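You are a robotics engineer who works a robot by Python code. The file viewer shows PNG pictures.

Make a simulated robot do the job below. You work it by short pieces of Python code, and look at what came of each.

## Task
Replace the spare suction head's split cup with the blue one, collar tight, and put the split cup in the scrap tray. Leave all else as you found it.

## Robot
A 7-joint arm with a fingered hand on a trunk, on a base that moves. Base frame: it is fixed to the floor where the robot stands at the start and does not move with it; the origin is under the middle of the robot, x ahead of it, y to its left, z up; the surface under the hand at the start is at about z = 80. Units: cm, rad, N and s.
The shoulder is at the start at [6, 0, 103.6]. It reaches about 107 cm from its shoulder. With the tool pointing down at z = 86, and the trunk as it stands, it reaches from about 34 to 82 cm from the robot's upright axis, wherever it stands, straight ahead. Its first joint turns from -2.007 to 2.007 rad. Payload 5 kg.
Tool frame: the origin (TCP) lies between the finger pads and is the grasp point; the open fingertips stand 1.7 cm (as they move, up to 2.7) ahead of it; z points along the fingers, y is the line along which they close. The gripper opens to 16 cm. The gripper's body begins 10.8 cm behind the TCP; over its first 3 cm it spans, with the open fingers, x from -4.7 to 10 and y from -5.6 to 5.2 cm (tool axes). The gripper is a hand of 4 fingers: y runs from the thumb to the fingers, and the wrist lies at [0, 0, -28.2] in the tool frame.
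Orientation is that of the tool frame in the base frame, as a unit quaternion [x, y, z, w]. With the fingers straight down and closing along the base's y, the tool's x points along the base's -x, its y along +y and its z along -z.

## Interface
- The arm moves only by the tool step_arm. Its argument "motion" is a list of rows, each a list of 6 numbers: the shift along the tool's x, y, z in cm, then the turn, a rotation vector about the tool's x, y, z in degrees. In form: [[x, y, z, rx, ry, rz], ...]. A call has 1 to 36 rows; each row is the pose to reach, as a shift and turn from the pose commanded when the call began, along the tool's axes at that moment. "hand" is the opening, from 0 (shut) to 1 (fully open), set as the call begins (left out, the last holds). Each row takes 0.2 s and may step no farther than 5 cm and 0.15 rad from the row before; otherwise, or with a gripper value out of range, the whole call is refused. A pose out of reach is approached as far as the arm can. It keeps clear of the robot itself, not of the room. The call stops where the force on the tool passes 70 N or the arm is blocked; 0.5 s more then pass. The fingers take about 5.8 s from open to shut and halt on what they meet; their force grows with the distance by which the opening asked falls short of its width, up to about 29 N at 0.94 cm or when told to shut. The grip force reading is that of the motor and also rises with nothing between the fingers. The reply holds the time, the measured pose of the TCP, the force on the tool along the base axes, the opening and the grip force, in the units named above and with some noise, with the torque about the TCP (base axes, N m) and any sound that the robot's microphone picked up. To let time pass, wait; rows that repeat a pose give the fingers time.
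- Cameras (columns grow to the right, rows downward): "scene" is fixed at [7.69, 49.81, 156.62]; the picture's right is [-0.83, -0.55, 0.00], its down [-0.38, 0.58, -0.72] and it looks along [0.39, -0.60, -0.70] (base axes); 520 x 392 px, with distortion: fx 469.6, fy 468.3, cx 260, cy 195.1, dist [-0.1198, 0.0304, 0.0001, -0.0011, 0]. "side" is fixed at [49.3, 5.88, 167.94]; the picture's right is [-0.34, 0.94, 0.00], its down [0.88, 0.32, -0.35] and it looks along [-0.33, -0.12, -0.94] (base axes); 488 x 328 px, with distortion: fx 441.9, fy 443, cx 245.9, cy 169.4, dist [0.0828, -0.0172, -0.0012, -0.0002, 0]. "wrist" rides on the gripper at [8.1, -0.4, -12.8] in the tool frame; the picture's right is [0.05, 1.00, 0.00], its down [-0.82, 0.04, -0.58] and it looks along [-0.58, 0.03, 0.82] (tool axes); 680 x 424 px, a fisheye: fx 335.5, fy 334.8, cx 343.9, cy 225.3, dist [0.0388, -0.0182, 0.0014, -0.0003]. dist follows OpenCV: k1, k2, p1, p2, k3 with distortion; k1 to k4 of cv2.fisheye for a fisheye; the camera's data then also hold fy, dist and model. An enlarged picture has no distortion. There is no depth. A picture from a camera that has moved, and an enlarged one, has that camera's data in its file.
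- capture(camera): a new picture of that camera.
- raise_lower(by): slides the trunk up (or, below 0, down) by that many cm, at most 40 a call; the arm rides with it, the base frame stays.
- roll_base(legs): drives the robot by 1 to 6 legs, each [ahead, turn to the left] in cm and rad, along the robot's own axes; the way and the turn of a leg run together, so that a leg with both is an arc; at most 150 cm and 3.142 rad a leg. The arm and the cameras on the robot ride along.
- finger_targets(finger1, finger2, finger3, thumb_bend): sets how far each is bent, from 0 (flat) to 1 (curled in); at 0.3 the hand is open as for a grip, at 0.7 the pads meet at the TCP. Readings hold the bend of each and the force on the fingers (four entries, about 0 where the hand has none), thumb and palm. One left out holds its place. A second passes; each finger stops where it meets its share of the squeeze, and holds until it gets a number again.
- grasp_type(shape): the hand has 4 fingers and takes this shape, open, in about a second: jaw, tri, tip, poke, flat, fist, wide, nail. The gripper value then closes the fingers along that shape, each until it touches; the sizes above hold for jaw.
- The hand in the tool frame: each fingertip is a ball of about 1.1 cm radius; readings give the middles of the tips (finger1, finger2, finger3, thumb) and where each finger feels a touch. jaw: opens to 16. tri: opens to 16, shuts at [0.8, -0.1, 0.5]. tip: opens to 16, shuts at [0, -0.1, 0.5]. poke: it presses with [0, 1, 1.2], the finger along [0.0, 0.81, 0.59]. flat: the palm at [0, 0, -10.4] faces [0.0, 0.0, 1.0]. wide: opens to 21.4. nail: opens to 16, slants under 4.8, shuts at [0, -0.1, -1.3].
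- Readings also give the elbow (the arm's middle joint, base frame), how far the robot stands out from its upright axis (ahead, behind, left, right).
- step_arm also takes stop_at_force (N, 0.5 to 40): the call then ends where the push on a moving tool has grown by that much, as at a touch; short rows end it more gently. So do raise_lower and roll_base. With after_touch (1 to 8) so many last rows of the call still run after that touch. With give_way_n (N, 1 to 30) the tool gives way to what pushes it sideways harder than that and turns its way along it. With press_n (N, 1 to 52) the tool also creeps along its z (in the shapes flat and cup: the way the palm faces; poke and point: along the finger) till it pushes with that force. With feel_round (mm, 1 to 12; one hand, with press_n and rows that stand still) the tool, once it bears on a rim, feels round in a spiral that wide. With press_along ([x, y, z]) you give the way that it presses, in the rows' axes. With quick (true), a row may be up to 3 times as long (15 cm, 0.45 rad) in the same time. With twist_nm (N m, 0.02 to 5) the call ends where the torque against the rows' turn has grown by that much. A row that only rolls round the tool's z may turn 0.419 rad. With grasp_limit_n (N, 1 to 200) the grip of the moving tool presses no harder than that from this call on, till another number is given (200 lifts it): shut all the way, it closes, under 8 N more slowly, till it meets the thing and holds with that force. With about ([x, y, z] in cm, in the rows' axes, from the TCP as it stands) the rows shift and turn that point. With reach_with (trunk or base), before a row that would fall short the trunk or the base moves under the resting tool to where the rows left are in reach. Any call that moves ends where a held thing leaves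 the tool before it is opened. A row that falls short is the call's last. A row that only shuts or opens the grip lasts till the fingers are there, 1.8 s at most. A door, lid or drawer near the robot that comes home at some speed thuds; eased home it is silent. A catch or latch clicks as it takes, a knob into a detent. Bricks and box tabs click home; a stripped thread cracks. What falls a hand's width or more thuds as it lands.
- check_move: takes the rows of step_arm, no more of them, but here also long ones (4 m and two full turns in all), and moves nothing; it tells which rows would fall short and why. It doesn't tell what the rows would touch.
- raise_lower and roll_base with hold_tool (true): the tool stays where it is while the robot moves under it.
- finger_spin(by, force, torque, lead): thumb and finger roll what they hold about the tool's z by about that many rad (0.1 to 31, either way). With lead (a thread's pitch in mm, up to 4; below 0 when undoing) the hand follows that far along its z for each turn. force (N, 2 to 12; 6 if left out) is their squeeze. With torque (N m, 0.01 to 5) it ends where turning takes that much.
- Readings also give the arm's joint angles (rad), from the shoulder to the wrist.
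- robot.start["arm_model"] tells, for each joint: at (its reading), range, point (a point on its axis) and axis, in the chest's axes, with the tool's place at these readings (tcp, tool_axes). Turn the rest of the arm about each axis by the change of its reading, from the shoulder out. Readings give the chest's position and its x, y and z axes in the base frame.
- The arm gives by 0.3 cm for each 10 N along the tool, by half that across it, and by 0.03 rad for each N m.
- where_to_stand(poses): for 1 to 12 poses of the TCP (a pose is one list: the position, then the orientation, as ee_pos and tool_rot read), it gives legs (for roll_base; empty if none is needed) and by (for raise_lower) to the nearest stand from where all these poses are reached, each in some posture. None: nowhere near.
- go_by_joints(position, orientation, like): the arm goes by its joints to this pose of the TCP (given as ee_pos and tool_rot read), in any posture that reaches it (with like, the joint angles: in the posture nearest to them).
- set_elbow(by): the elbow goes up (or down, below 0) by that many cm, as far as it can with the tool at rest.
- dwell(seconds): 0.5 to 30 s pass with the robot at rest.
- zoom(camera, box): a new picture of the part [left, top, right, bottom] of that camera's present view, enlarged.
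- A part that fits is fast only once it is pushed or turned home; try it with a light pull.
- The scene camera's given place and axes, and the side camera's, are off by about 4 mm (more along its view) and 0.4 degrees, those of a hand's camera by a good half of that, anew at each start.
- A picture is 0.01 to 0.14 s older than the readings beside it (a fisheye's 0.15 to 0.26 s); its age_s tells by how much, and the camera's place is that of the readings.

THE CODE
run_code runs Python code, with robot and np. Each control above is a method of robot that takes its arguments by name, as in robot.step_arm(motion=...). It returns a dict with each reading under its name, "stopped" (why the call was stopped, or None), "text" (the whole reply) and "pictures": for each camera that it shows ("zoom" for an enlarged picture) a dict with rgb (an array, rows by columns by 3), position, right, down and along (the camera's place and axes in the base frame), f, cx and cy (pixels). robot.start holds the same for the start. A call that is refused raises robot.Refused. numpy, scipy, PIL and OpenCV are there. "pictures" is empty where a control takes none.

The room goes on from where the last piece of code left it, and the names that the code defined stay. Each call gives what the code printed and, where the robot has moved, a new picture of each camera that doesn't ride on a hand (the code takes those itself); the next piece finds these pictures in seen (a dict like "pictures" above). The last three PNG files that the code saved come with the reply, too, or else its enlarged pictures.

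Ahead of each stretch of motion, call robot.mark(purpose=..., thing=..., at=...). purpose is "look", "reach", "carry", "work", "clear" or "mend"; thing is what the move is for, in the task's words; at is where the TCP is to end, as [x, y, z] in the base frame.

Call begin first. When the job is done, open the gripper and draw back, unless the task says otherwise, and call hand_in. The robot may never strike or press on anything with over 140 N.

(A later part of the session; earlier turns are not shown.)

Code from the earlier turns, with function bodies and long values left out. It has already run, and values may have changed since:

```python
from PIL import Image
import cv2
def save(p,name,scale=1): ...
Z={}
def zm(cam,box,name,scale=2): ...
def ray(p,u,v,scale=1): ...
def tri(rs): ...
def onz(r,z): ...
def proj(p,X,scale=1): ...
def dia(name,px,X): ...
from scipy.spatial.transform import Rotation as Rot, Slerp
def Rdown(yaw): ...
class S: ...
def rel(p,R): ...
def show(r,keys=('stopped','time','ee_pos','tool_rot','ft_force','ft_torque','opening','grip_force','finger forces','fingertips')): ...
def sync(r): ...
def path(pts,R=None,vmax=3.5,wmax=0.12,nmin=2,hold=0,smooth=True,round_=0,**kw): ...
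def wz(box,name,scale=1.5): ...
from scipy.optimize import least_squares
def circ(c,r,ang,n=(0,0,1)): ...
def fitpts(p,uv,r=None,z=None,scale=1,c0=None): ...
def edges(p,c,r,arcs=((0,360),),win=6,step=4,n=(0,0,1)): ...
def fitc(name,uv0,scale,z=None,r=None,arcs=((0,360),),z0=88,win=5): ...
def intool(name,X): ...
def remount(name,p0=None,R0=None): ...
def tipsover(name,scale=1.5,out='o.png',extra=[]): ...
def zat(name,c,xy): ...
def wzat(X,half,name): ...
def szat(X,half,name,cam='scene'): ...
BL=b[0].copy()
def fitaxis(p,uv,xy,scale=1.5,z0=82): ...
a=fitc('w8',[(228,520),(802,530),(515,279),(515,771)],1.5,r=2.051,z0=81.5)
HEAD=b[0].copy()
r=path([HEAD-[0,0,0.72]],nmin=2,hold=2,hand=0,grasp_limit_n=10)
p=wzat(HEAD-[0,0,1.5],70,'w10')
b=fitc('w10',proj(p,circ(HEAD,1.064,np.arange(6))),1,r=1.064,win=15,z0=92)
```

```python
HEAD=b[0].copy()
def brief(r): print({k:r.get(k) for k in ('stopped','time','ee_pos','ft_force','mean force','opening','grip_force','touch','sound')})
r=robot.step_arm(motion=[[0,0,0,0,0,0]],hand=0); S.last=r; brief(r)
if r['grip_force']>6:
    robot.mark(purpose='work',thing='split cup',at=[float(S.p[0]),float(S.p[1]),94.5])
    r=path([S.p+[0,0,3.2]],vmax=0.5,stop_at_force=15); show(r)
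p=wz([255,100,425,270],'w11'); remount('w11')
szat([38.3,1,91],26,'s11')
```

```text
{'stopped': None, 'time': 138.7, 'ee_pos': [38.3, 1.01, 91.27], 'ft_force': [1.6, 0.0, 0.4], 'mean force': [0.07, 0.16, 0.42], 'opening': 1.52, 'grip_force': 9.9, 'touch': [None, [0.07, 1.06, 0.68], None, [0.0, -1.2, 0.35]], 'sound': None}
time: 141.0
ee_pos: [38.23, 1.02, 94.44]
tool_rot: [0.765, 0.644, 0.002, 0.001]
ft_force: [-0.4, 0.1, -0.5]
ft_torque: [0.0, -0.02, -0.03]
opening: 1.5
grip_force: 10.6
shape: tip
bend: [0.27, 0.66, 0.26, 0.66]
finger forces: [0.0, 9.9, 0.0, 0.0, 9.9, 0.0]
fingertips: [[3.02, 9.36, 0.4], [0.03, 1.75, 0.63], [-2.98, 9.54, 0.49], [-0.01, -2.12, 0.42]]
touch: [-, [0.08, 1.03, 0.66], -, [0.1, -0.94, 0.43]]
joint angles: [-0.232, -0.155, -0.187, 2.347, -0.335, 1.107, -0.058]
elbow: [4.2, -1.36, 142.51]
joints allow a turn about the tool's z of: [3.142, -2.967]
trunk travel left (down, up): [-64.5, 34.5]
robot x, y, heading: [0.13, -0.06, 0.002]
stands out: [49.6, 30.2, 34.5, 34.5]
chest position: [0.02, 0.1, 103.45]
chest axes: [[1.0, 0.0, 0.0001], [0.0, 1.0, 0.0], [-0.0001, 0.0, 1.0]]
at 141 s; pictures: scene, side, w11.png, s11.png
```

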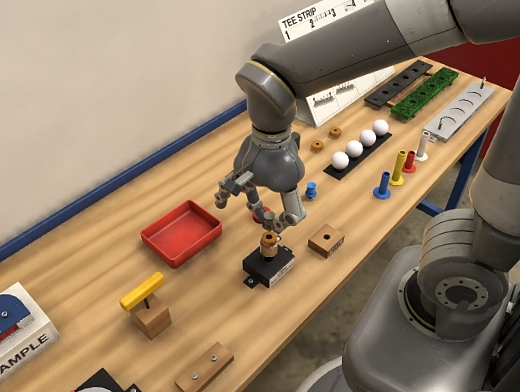

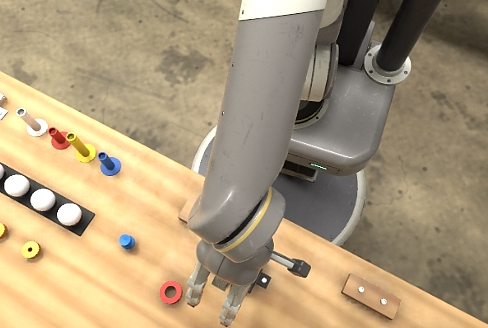

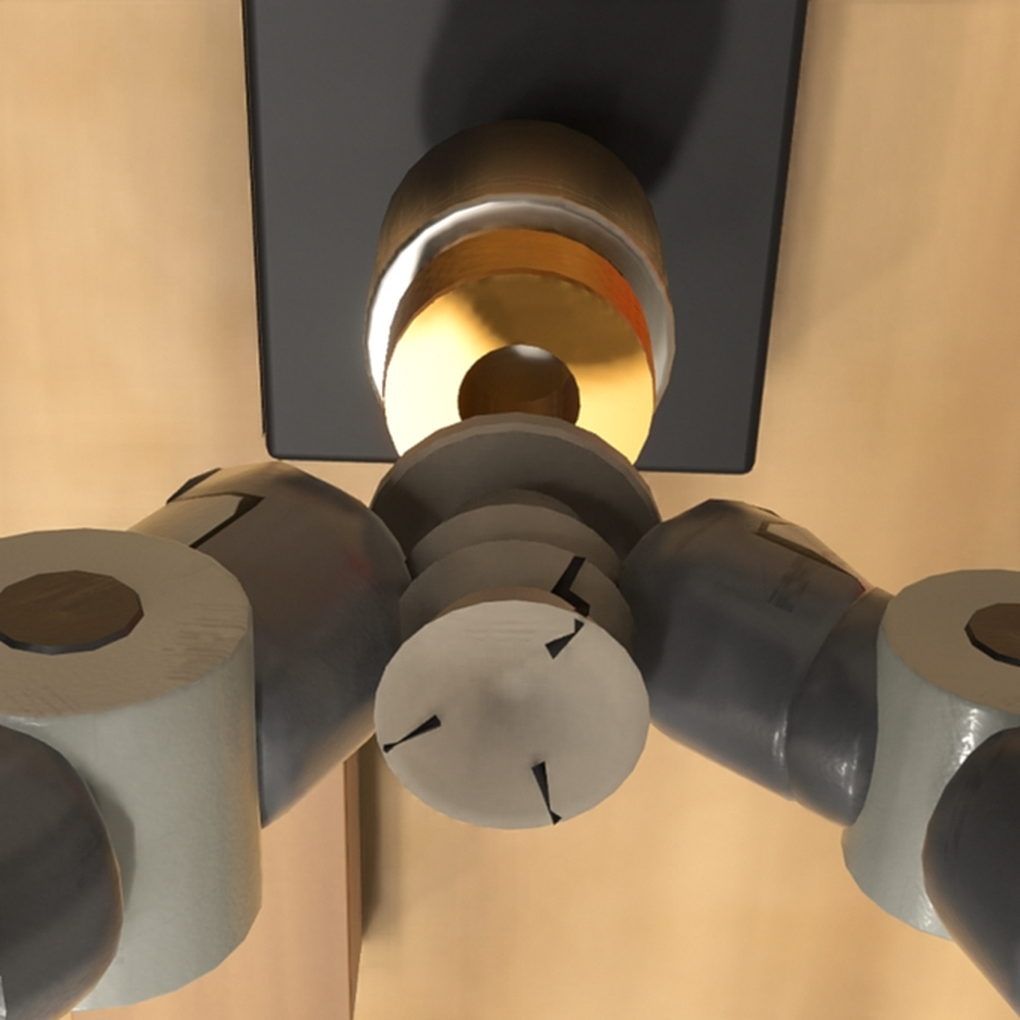

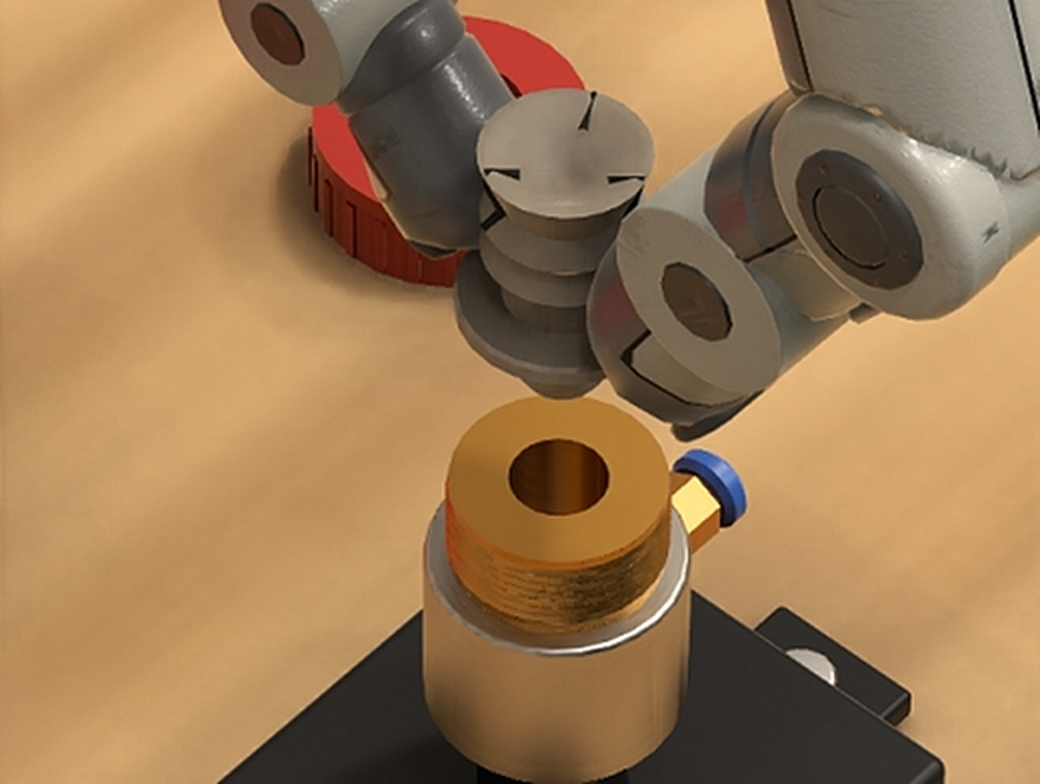

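```python
b=fitc('w11',[(374,710),(650,720),(515,600),(510,828)],1.5,r=1.064,z0=95); print(intool('w11',b[0]))
h=fitc('w11',[(458,402),(580,400),(520,345),(478,360),(562,361)],1.5,z=HEAD[2]-2.68,arcs=((-10,170),))
h2=fitc('w11',[(385,400),(654,405),(520,273),(420,315),(620,320)],1.5,z=HEAD[2]-2.68,arcs=((-25,190),))
sb=fitc('s11',[(509,477),(609,477),(559,439),(559,515)],2,z=89.12)
sc=fitc('s11',[(478,153),(655,153),(566,88),(566,219)],2,z=95.0)
sc0=robot.start['pictures']['scene']
for uv in ((150,165),(100,195),(220,123)): print(onz(ray(sc0,*uv),80))
for uv in ((741,190),(875,211),(921,12)): print(onz(ray(Z['w1'],*uv,1.5),82.8))
w=robot.capture(camera='wrist')['pictures']['wrist']; save(w,'w.png',1.5)
```

```text
w11 [38.392  0.916 95.327] 1.064 n 89 88 res 0.0026
[ 0.04   0.002 -0.901]
w11 [38.41   0.842 89.375] 0.628 n 44 44 res 0.002
w11 [38.42   0.87  89.375] 1.386 n 49 49 res 0.0152
s11 [38.163  0.456 89.12 ] 0.635 n 90 90 res 0.0019
s11 [38.211  0.385 95.   ] 1.073 n 87 82 res 0.0013
[80.102 -9.706 80.   ]
[82.62   4.967 80.   ]
[ 76.161 -33.84   80.   ]
[51.622 -1.321 82.8  ]
[61.968 -2.995 82.8  ]
[64.104 10.429 82.8  ]
at 141 s; pictures: w.png
```

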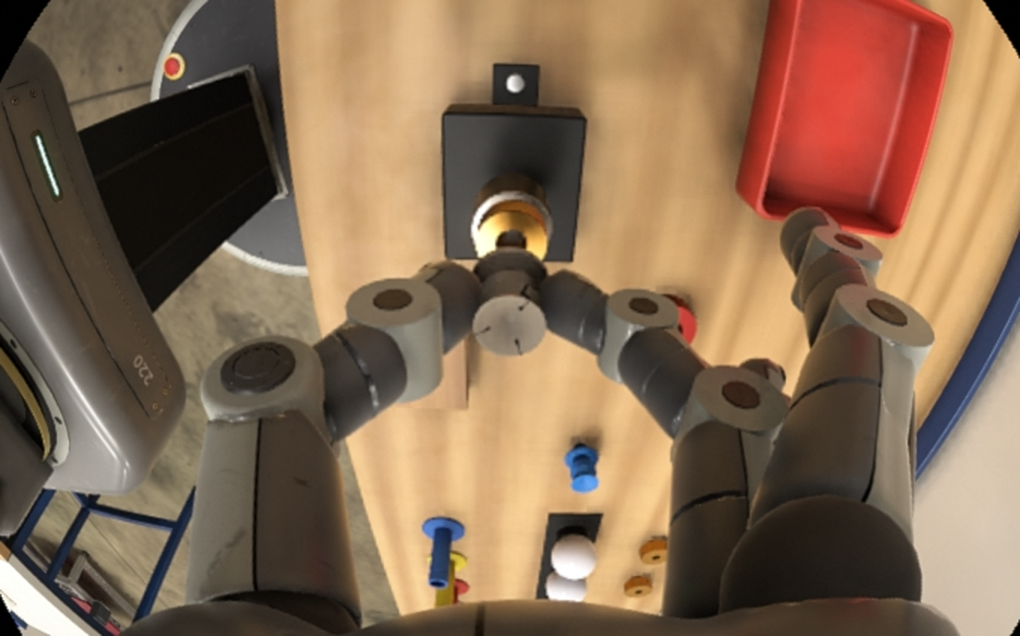

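```python
robot.mark(purpose='carry',thing='split cup',at=[58,4.5,83.3])
r=path([[58,4.5,95],[58,4.5,84.1]],round_=7,vmax=3.2); brief(r)
r=path([[58,4.5,82.8]],vmax=0.15,smooth=False,stop_at_force=2); show(r)
szat([58,4.5,82],45,'s12')
```

```text
{'stopped': None, 'time': 144.1, 'ee_pos': [57.9, 4.47, 84.17], 'ft_force': [0.6, 0.7, -0.8], 'mean force': None, 'opening': 1.5, 'grip_force': 9.9, 'touch': [None, [0.15, 1.03, 0.61], None, [-0.02, -1.02, 0.45]], 'sound': None}
time: 146.1
ee_pos: [57.95, 4.62, 83.31]
tool_rot: [0.765, 0.644, 0.002, 0.001]
ft_force: [0.3, -0.1, 1.0]
ft_torque: [0.02, 0.03, -0.02]
opening: 1.5
grip_force: 10.2
shape: tip
bend: [0.27, 0.66, 0.27, 0.66]
finger forces: [0.1, 10.1, 0.0, 0.1, 10.1, 0.0]
fingertips: [[3.02, 9.36, 0.4], [0.03, 1.75, 0.63], [-2.98, 9.54, 0.49], [-0.05, -1.98, 0.44]]
touch: [-, [0.14, 0.98, 0.54], -, [0.04, -0.99, 0.39]]
joint angles: [-0.225, 0.48, -0.168, 1.869, -0.138, 0.93, -0.072]
elbow: [26.94, 4.06, 136.2]
joints allow a turn about the tool's z of: [4.887, -3.491]
trunk travel left (down, up): [-64.5, 34.5]
robot x, y, heading: [0.13, -0.06, 0.002]
stands out: [69.2, 30.2, 34.5, 34.5]
chest position: [0.02, 0.11, 103.44]
chest axes: [[1.0, 0.0, 0.0], [0.0, 1.0, -0.0001], [0.0, 0.0001, 1.0]]
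stopped in row 7: the force on the tool changed by as much as was asked; the commanded pose now lies on the row's line, as far along as the tool got
at 146 s; pictures: scene, side, s12.png
```

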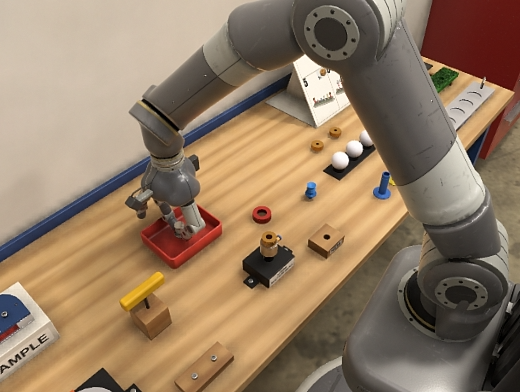

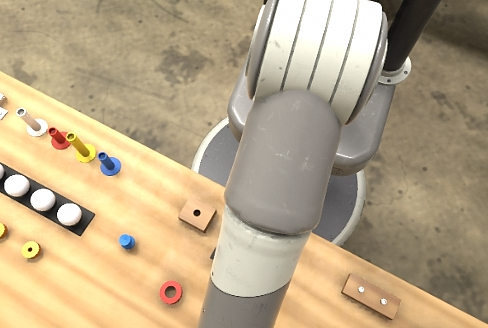

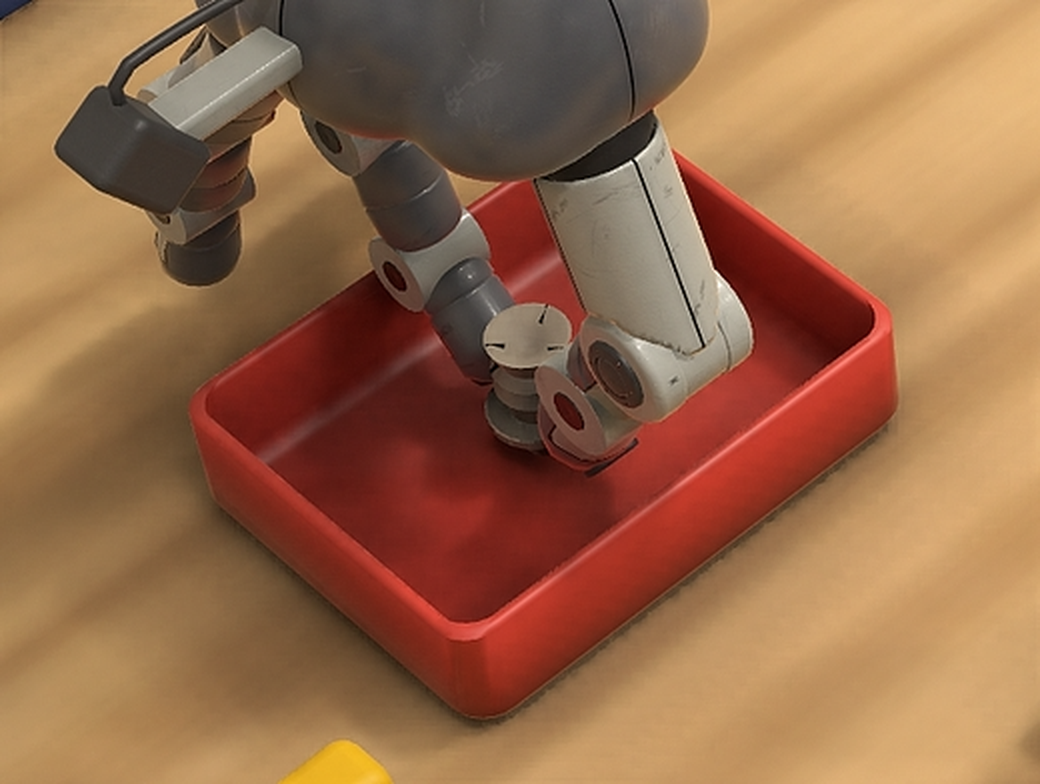

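```python
S.p=np.array([58,4.5,83.27]); S.R=Rdown(-100)
robot.mark(purpose='clear',thing='split cup',at=[58,4.5,90])
r=robot.step_arm(motion=[[0,0,0,0,0,0]],hand=0.26); S.last=r; brief(r)
T=np.array([41.05,-21.5,83.1])
robot.mark(purpose='reach',thing='blue cup',at=T.tolist())
r=path([[58,4.5,91],[T[0],T[1],91],T],round_=4,vmax=3.2); show(r)
p=wzat(BL-[0,0,1.5],70,'w13')
b=fitc('w13',proj(p,circ(BL,1.064,np.arange(6))),1,r=1.064,win=25,z0=83.9); print(intool('w13',b[0]))
szat(BL-[0,0,1.5],22,'s13')
```

```text
{'stopped': None, 'time': 147.7, 'ee_pos': [57.96, 4.62, 83.29], 'ft_force': [0.6, -0.7, 1.2], 'mean force': [-0.07, 0.09, 0.75], 'opening': 4.24, 'grip_force': 0.1, 'touch': [None, [-0.02, 5.25, -0.08], None, [0.03, -4.92, -0.18]], 'sound': None}
time: 152.2
ee_pos: [40.98, -21.52, 83.06]
tool_rot: [0.765, 0.644, 0.001, 0.001]
ft_force: [0.5, -0.1, 0.6]
ft_torque: [-0.02, 0.0, -0.01]
opening: 4.11
grip_force: 0.2
shape: tip
bend: [0.02, 0.6, 0.01, 0.6]
finger forces: [0.1, 0.0, 0.0, 0.0, 0.0, 0.1]
fingertips: [[3.05, 12.46, -1.5], [0.01, 3.1, 0.61], [-3.0, 12.44, -1.43], [-0.04, -3.33, 0.41]]
joint angles: [0.216, 0.278, -0.367, 2.222, -0.038, 0.773, -0.728]
elbow: [19.47, -4.48, 139.84]
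joints allow a turn about the tool's z of: [5.76, -2.443]
trunk travel left (down, up): [-64.5, 34.5]
robot x, y, heading: [0.13, -0.06, 0.002]
stands out: [55.4, 30.2, 34.5, 34.5]
chest position: [0.04, 0.09, 103.44]
chest axes: [[1.0, 0.0, -0.0003], [0.0, 1.0, 0.0001], [0.0003, -0.0001, 1.0]]
w13 [ 41.164 -21.372  83.65 ] 1.064 n 90 89 res 0.0017
[ 0.146  0.09  -0.55 ]
at 152 s; pictures: scene, side, w13.png, s13.png
```

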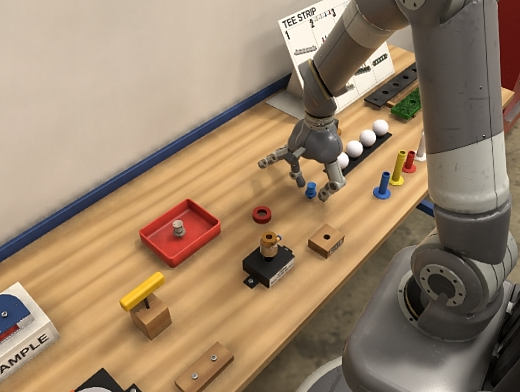

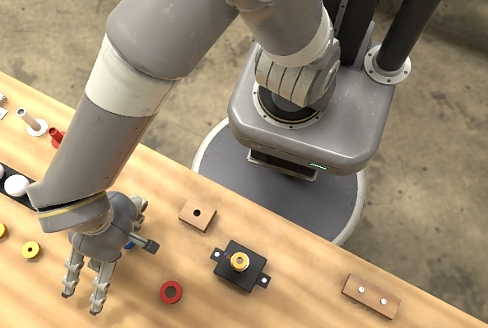

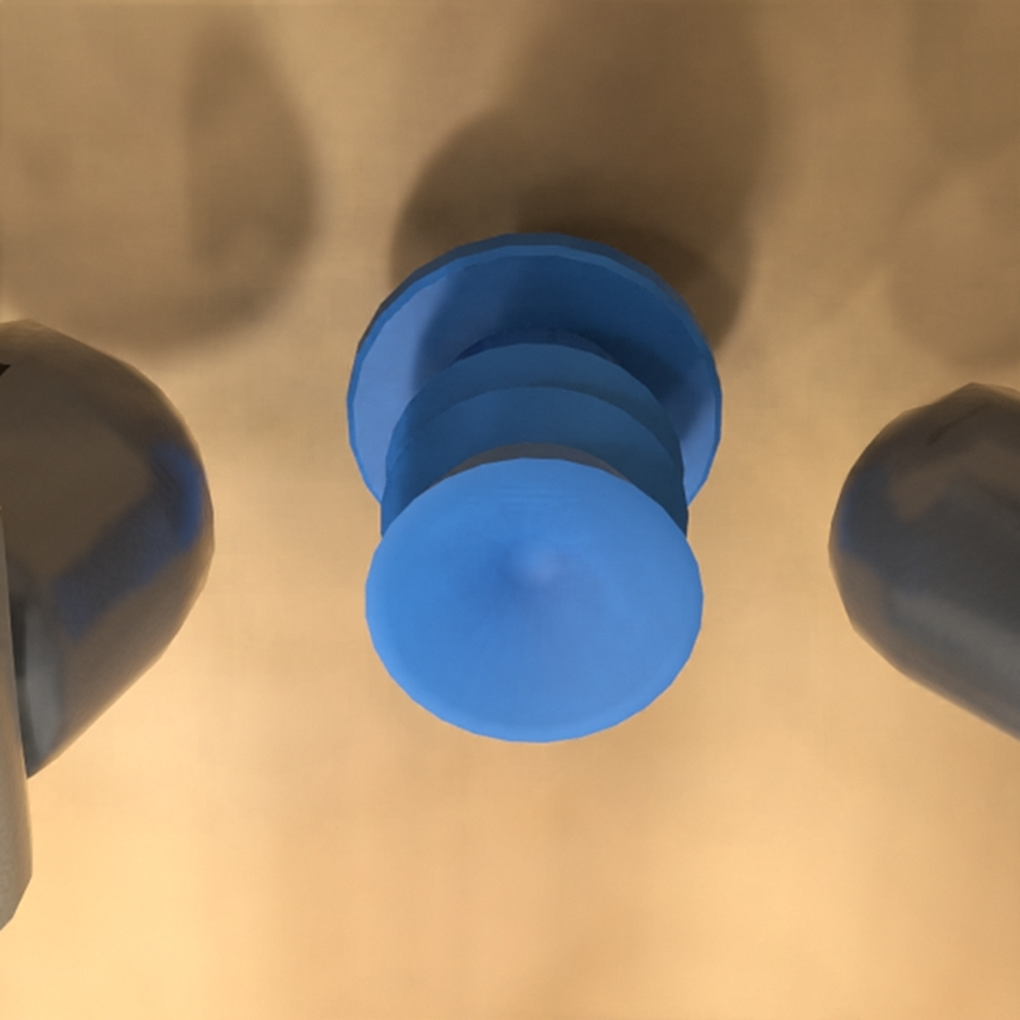

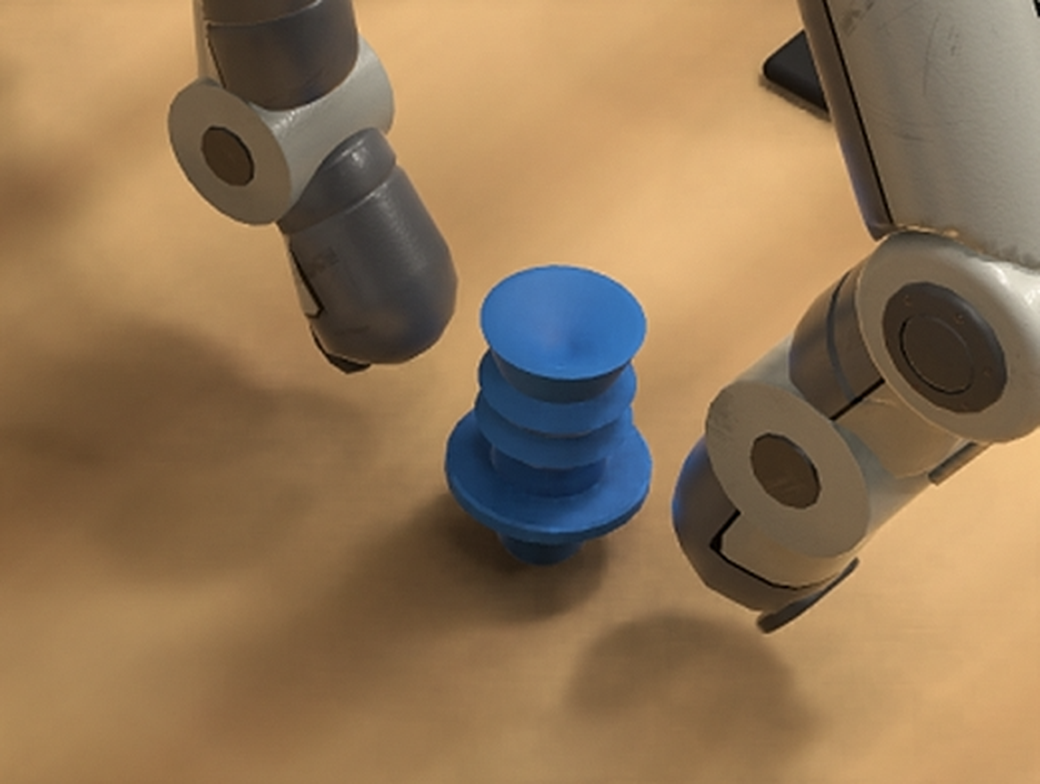

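```python
BL=b[0].copy()
r=path([BL-S.R.apply([0.02,0.0,-0.8])],nmin=2,hand=0.16); brief(r)
p=wzat(BL-[0,0,1.5],70,'w14')
b=fitc('w14',proj(p,circ(BL,1.064,np.arange(6))),1,r=1.064,win=15,z0=83.9); e=intool('w14',b[0]); print(e)
if abs(e[0]-0.02)<0.07 and abs(e[1])<0.08:
    r=robot.step_arm(motion=[[0,0,0,0,0,0]],hand=0,grasp_limit_n=7.5); S.last=r; brief(r)
    p=wzat(BL-[0,0,1.5],70,'w15')
    b=fitc('w15',proj(p,circ(BL,1.064,np.arange(6))),1,r=1.064,win=15,z0=83.9); print(intool('w15',b[0]))
szat(BL-[0,0,1.5],22,'s15')
```

```text
{'stopped': None, 'time': 153.1, 'ee_pos': [41.04, -21.24, 82.95], 'ft_force': [-0.1, 0.1, -0.5], 'mean force': None, 'opening': 2.72, 'grip_force': 0.1, 'touch': None, 'sound': None}
w14 [ 41.139 -21.428  83.803] 1.064 n 90 90 res 0.0017
[-0.04  -0.015 -0.953]
{'stopped': None, 'time': 154.4, 'ee_pos': [41.03, -21.25, 82.95], 'ft_force': [1.1, -0.3, -0.2], 'mean force': [0.05, 0.03, 0.0], 'opening': 1.77, 'grip_force': 7.4, 'touch': [None, [0.09, 1.01, 0.71], None, [-0.07, -1.14, 0.39]], 'sound': None}
w15 [ 41.111 -21.463  83.75 ] 1.064 n 28 27 res 0.0108
[-0.079 -0.037 -0.9  ]
at 154 s; pictures: scene, side, w14.png, w15.png, s15.png
```

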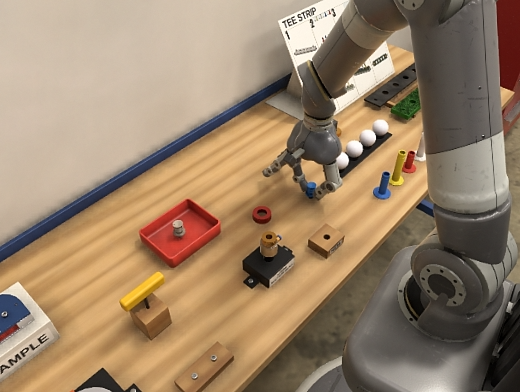

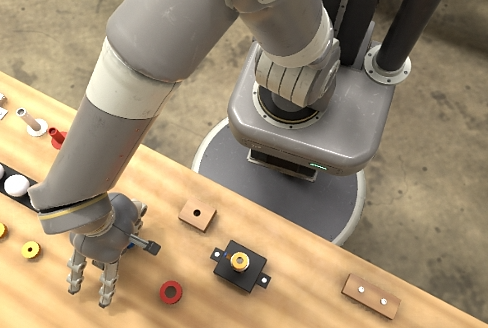

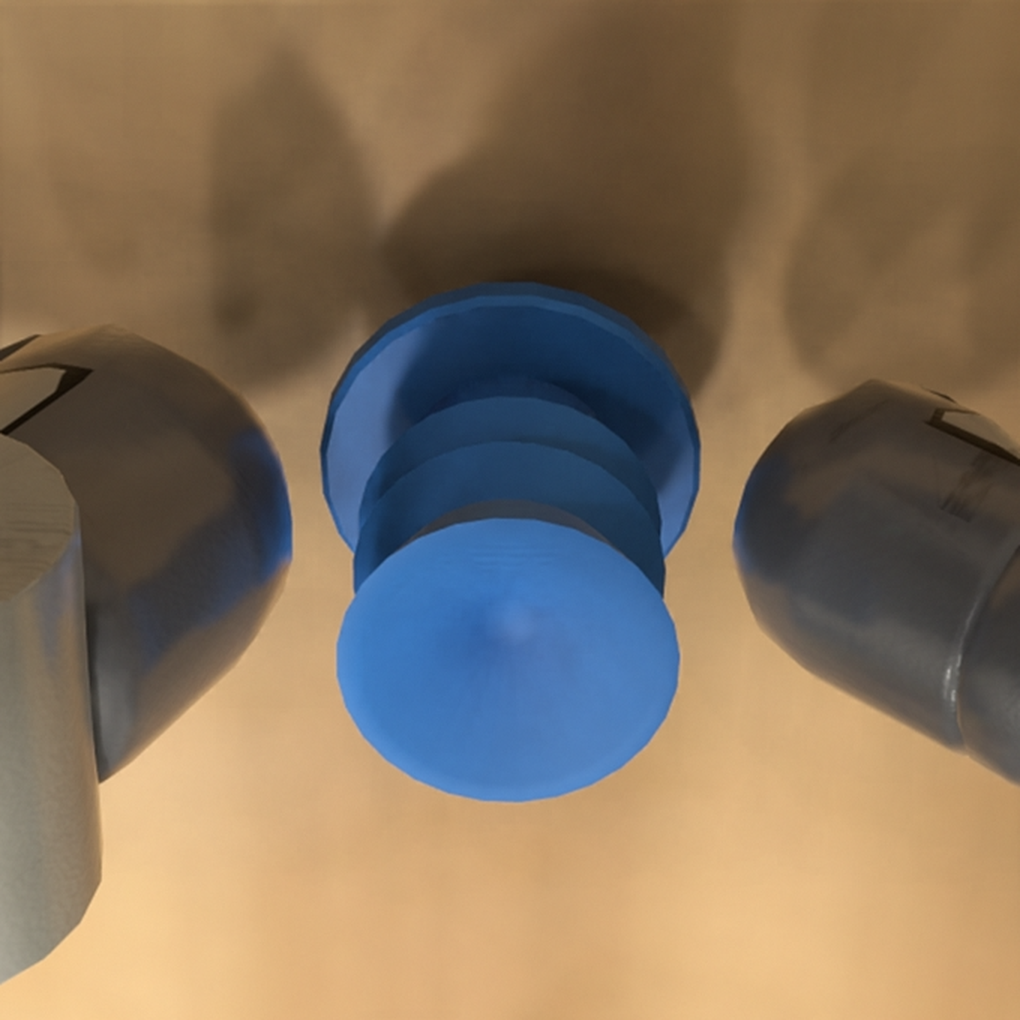

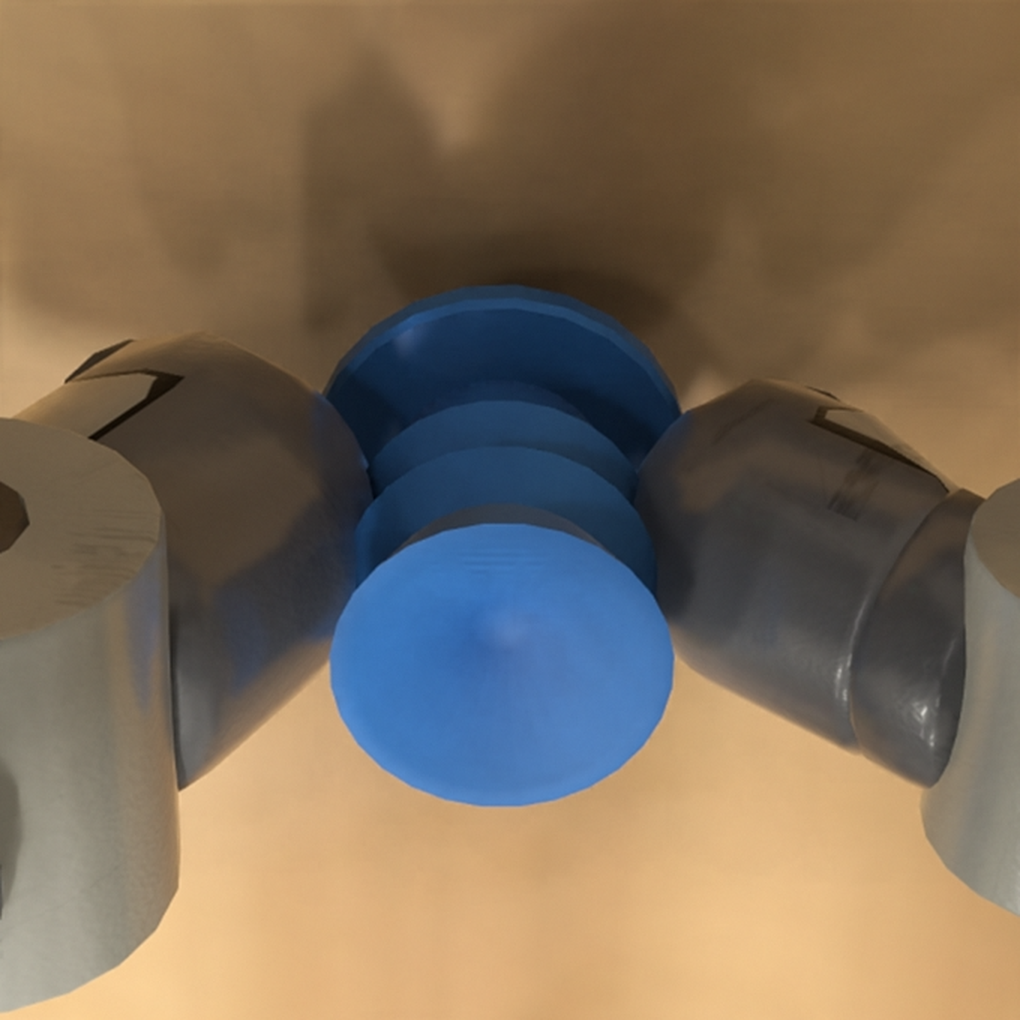

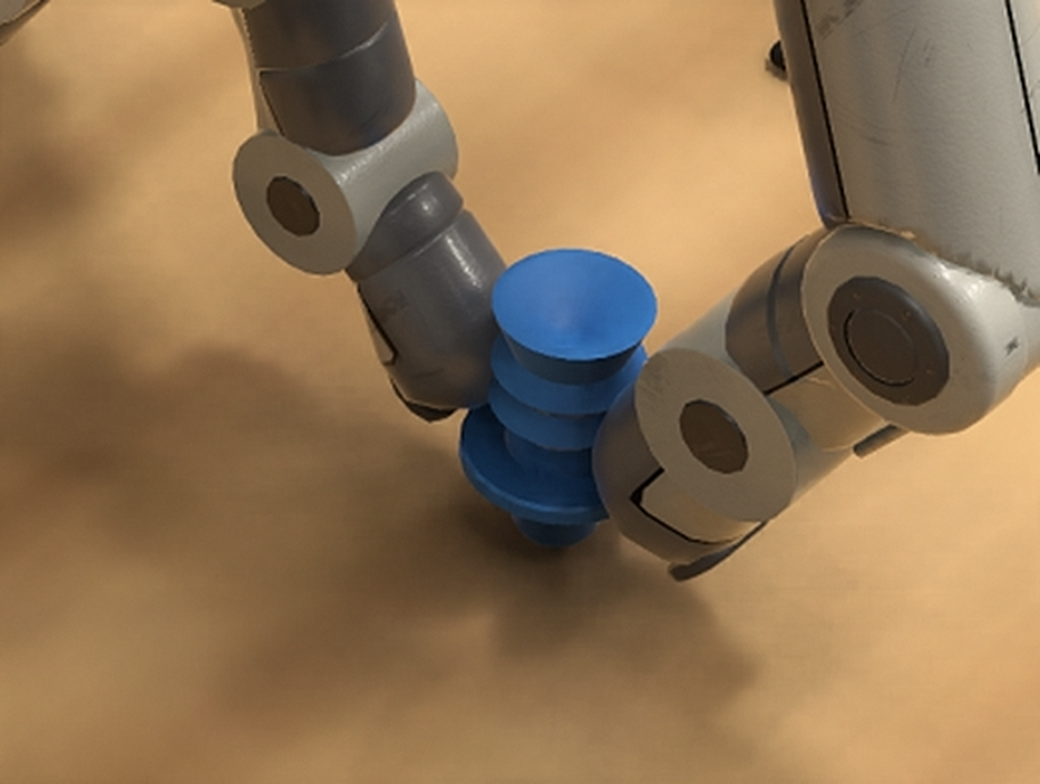

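```python
T=np.array([38.45,0.93,93.3])
robot.mark(purpose='carry',thing='blue cup',at=[38.45,0.93,91.1])
r=path([[S.p[0],S.p[1],96],[T[0],T[1],97],T],round_=6,vmax=3.0,grasp_limit_n=10); show(r)
p=wzat([38.4,0.9,90.8],65,'w16')
b=fitc('w16',proj(p,circ(S.p+S.R.apply([-0.06,-0.04,-0.95]),1.064,np.arange(6))),1,r=1.064,win=15,z0=94.2); print(intool('w16',b[0]))
szat([38.3,1,91],26,'s16')
```

```text
time: 158.6
ee_pos: [38.52, 1.04, 93.46]
tool_rot: [0.765, 0.644, 0.001, -0.001]
ft_force: [-0.4, -0.8, -0.3]
ft_torque: [0.0, -0.01, -0.01]
opening: 1.67
grip_force: 10.1
shape: tip
bend: [0.22, 0.67, 0.27, 0.65]
finger forces: [0.0, 8.4, 0.1, 0.1, 8.4, 0.1]
fingertips: [[3.03, 10.04, 0.2], [-0.03, 1.71, 0.6], [-2.99, 9.43, 0.42], [-0.01, -2.14, 0.37]]
touch: [-, [0.04, 0.97, 0.61], -, [-0.05, -1.15, 0.42]]
joint angles: [-0.084, -0.129, -0.054, 2.358, -0.293, 1.068, -0.08]
elbow: [5.04, -0.36, 142.51]
joints allow a turn about the tool's z of: [3.142, -2.967]
trunk travel left (down, up): [-64.5, 34.5]
robot x, y, heading: [0.13, -0.06, 0.002]
stands out: [50.4, 30.2, 34.5, 34.5]
chest position: [0.03, 0.11, 103.44]
chest axes: [[1.0, 0.0, -0.0001], [0.0, 1.0, -0.0001], [0.0001, 0.0001, 1.0]]
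w16 [38.447  0.871 94.267] 1.064 n 90 90 res 0.0093
[-0.058  0.008 -0.967]
at 159 s; pictures: scene, side, w16.png, s16.png
```

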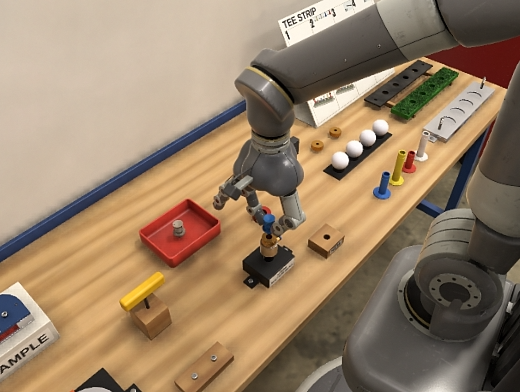

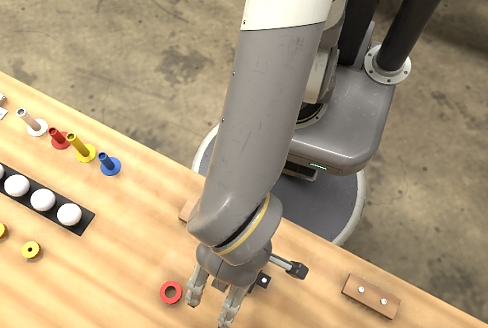

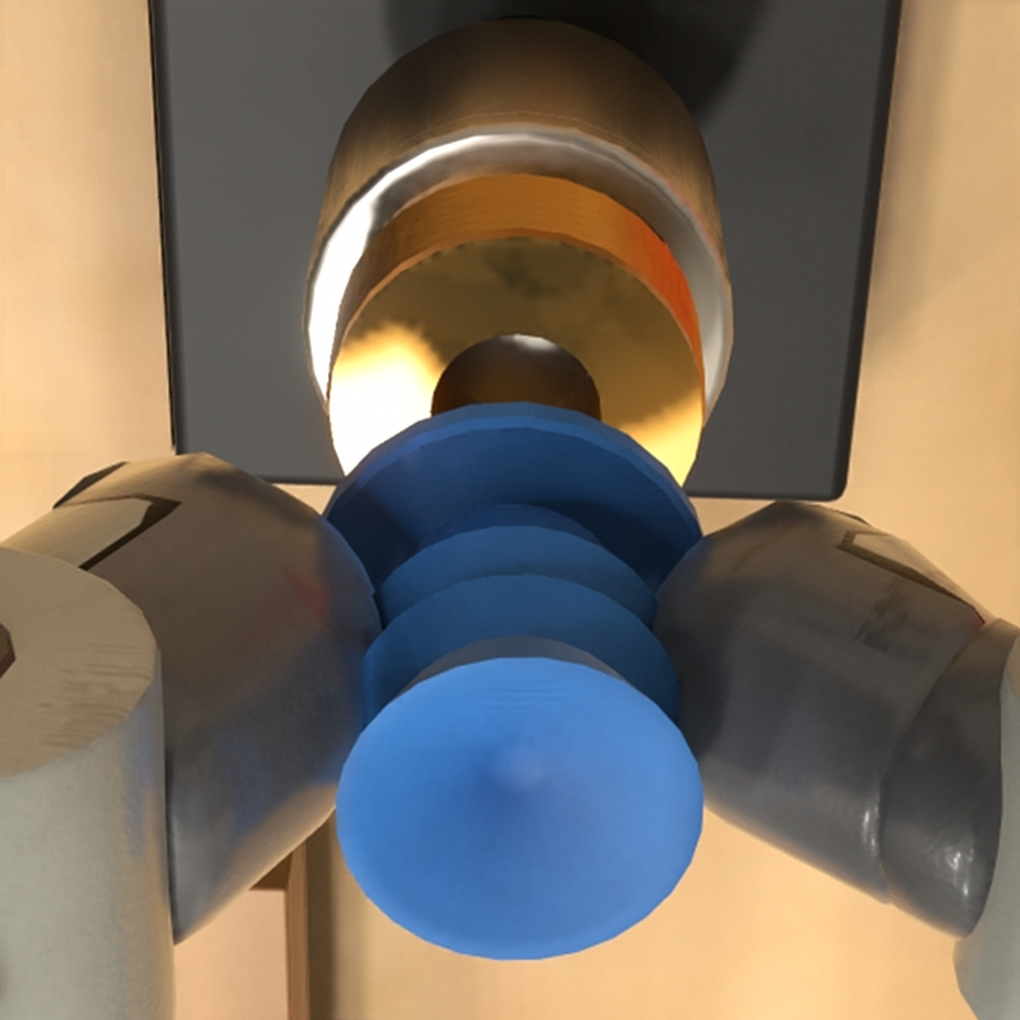

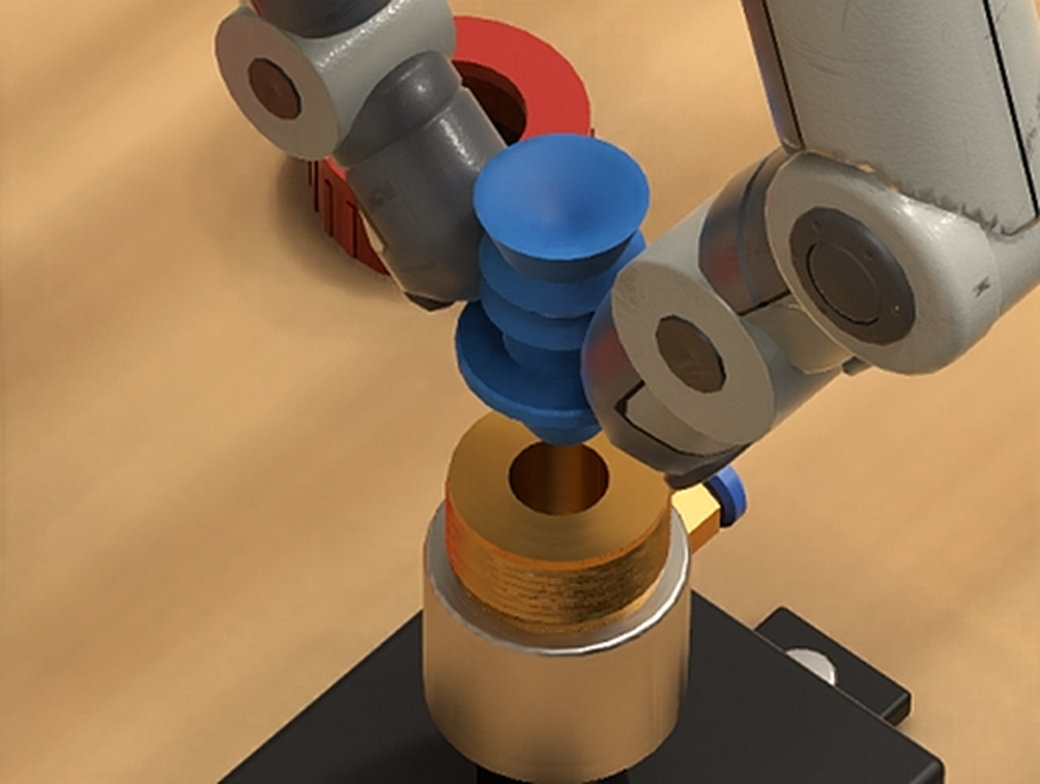

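```python
def fitpose(name,c0,model,n0=(0,0),wins=(6,4,3),out=None,scale=1.5,fixn=False):
    """model: list of (dz, r, arcs); returns centre of the first circle's frame and axis"""
    p=Z[name]; x=np.r_[c0,n0]
    for wv in wins:
        n=np.array([x[3],x[4],1.]); n/=np.linalg.norm(n)
        obs=[]
        for dz,rr,arcs in model:
            E=edges(p,x[:3]+n*dz,rr,arcs,wv,3,n)
            if len(E): obs.append((dz,rr,np.array([ray(p,u,v)[1] for u,v in E])))
        o=np.array(p['position'])
        def f(x):
            n=np.array([x[3],x[4],1.]); n/=np.linalg.norm(n); res=[]
            for dz,rr,D in obs:
                c=x[:3]+n*dz; Q=o+D*(((c-o)@n)/(D@n))[:,None]; res+=list(np.linalg.norm(Q-c,axis=1)-rr)
            if fixn: res+=list(1e3*(x[3:]-n0))
            return np.array(res)
        s=least_squares(f,x,loss='soft_l1',f_scale=0.005); x=s.x
    n=np.array([x[3],x[4],1.]); n/=np.linalg.norm(n)
    print(name,'c',x[:3],'n',n,'pts',[len(o_[2]) for o_ in obs],'res',round(float(np.median(np.abs(s.fun))),4))
    if out:
        im=np.array(Image.open(name+'.png'))
        for dz,rr,arcs in model:
            ang=np.radians(np.concatenate([np.arange(a,b,4) for a,b in arcs]))
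            for u,v in proj(p,circ(x[:3]+n*dz,rr,ang,n),scale): cv2.circle(im,(int(round(u)),int(round(v))),1,(0,255,0),-1)
        Image.fromarray(im).save(out)
    return x[:3],n
CUP=[(0,1.064,((0,360),)),(-1.0,1.018,((15,150),)),(-1.61,1.018,((25,140),)),(-2.68,1.33,((20,145),))]
c14,n14=fitpose('w14',[41.139,-21.428,83.803],CUP)
c10,n10=fitpose('w10',[38.425,0.895,92.055],CUP)
c,n=fitpose('w16',b[0],CUP,n0=(0,-0.02),wins=(8,5,3),out='o.png')
print('stem tip',c-n*3.85)
h=fitc('w16',[(433,400),(599,400),(517,334),(460,356),(575,357)],1.5,r=0.629,z0=89.3,arcs=((5,160),))
h=fitc('w16',[(433,400),(599,400),(517,334),(460,356),(575,357)],1.5,z=89.3,arcs=((5,160),))
h2=fitc('w16',[(329,410),(704,410),(520,236),(343,470),(690,475),(380,292),(660,295)],1.5,z=89.3,arcs=((-25,-5),(170,195),(40,120)))
CUPS=[(0,1.064,((0,360),)),(-1.0,1.018,((40,160),)),(-1.61,1.018,((50,140),)),(-2.68,1.33,((40,130),))]
sc=fitc('s16',[(474,196),(650,196),(562,134),(562,260)],2,z=94.1)
cs,ns=fitpose('s16',sc[0],CUPS,n0=(0,-0.02),out='o2.png',scale=2)
```

```text
w14 c [ 41.141 -21.415  83.821] n [ 0.001 -0.001  1.   ] pts [119, 43, 38, 41] res 0.0026
w10 c [38.427  0.905 92.069] n [ 0.002 -0.001  1.   ] pts [119, 42, 39, 42] res 0.0025
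w16 c [38.454  0.893 94.297] n [ 0.035 -0.008  0.999] pts [120, 45, 39, 40] res 0.0024
stem tip [38.32   0.924 90.45 ]
w16 [38.396  0.988 89.173] 0.629 n 39 39 res 0.0012
w16 [38.406  1.048 89.3  ] 0.624 n 39 39 res 0.0013
w16 [38.404  1.038 89.3  ] 1.373 n 31 31 res 0.002
s16 [38.304  0.299 94.1  ] 1.057 n 89 88 res 0.0134
s16 c [38.05   0.714 94.619] n [ 0.038 -0.008  0.999] pts [120, 38, 29, 28] res 0.0051
at 159 s; pictures: o.png, o2.png
```

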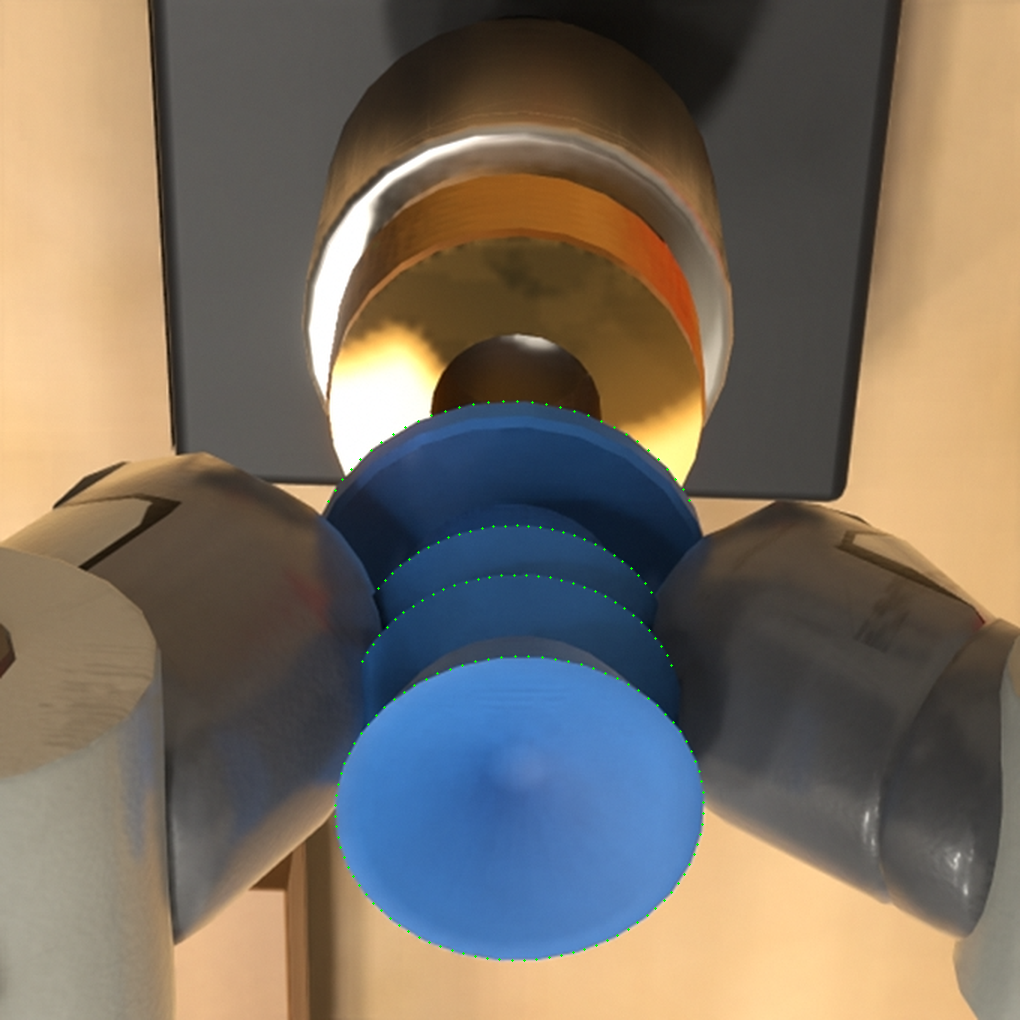

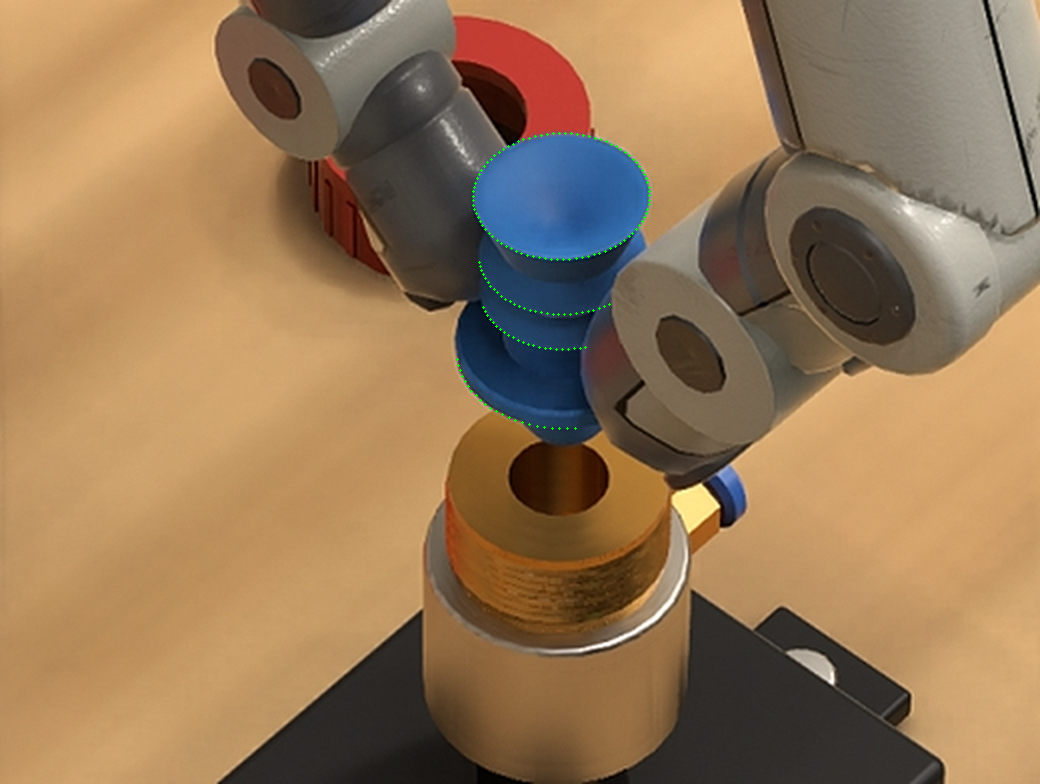

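```python
ct=S.R.inv().apply(c-S.p); nt=S.R.inv().apply(n)
Rc=Rot.from_rotvec(np.cross(n,[0,0,1]))*S.R
BORE=np.array([38.40,0.99,89.2])
T=BORE+[0,0,0.3+3.85]-Rc.apply(ct); print(T)
r=path([T],Rc,nmin=4); brief(r); print(r['tool_rot'],Rc.as_quat())
p=wzat([38.4,0.9,90.5],65,'w17')
c,n=fitpose('w17',S.p+S.R.apply(ct),CUP,wins=(8,5,3),out='o.png'); print('stem tip',c-n*3.85)
h2=fitc('w17',proj(p,circ(BORE,1.381,np.arange(6))),1,r=1.381,z0=89.2,win=10,arcs=((-10,0),(165,175),(30,130)))
szat([38.3,1,91],26,'s17')
sc=fitc('s17',proj(Z['s17'],circ([38.17,0.44,93.27],1.064,np.arange(6))),1,z=89.12+c[2]-89.2,win=8)
```

```text
[38.431  1.019 92.353]
{'stopped': None, 'time': 159.6, 'ee_pos': [38.48, 1.17, 92.57], 'ft_force': [-0.7, -0.4, -0.5], 'mean force': None, 'opening': 1.67, 'grip_force': 9.5, 'touch': [None, [0.14, 1.04, 0.61], None, [-0.11, -1.11, 0.42]], 'sound': None}
[0.765, 0.644, 0.012, 0.013] [0.766 0.643 0.011 0.014]
w17 c [38.404  0.994 93.366] n [ 0. -0.  1.] pts [120, 45, 39, 42] res 0.0024
stem tip [38.403  0.996 89.516]
w17 [38.367  0.995 89.457] 1.381 n 29 28 res 0.0027
s17 [38.263  0.543 93.286] 1.068 n 89 88 res 0.0019
at 160 s; pictures: scene, side, w17.png, o.png, s17.png
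```

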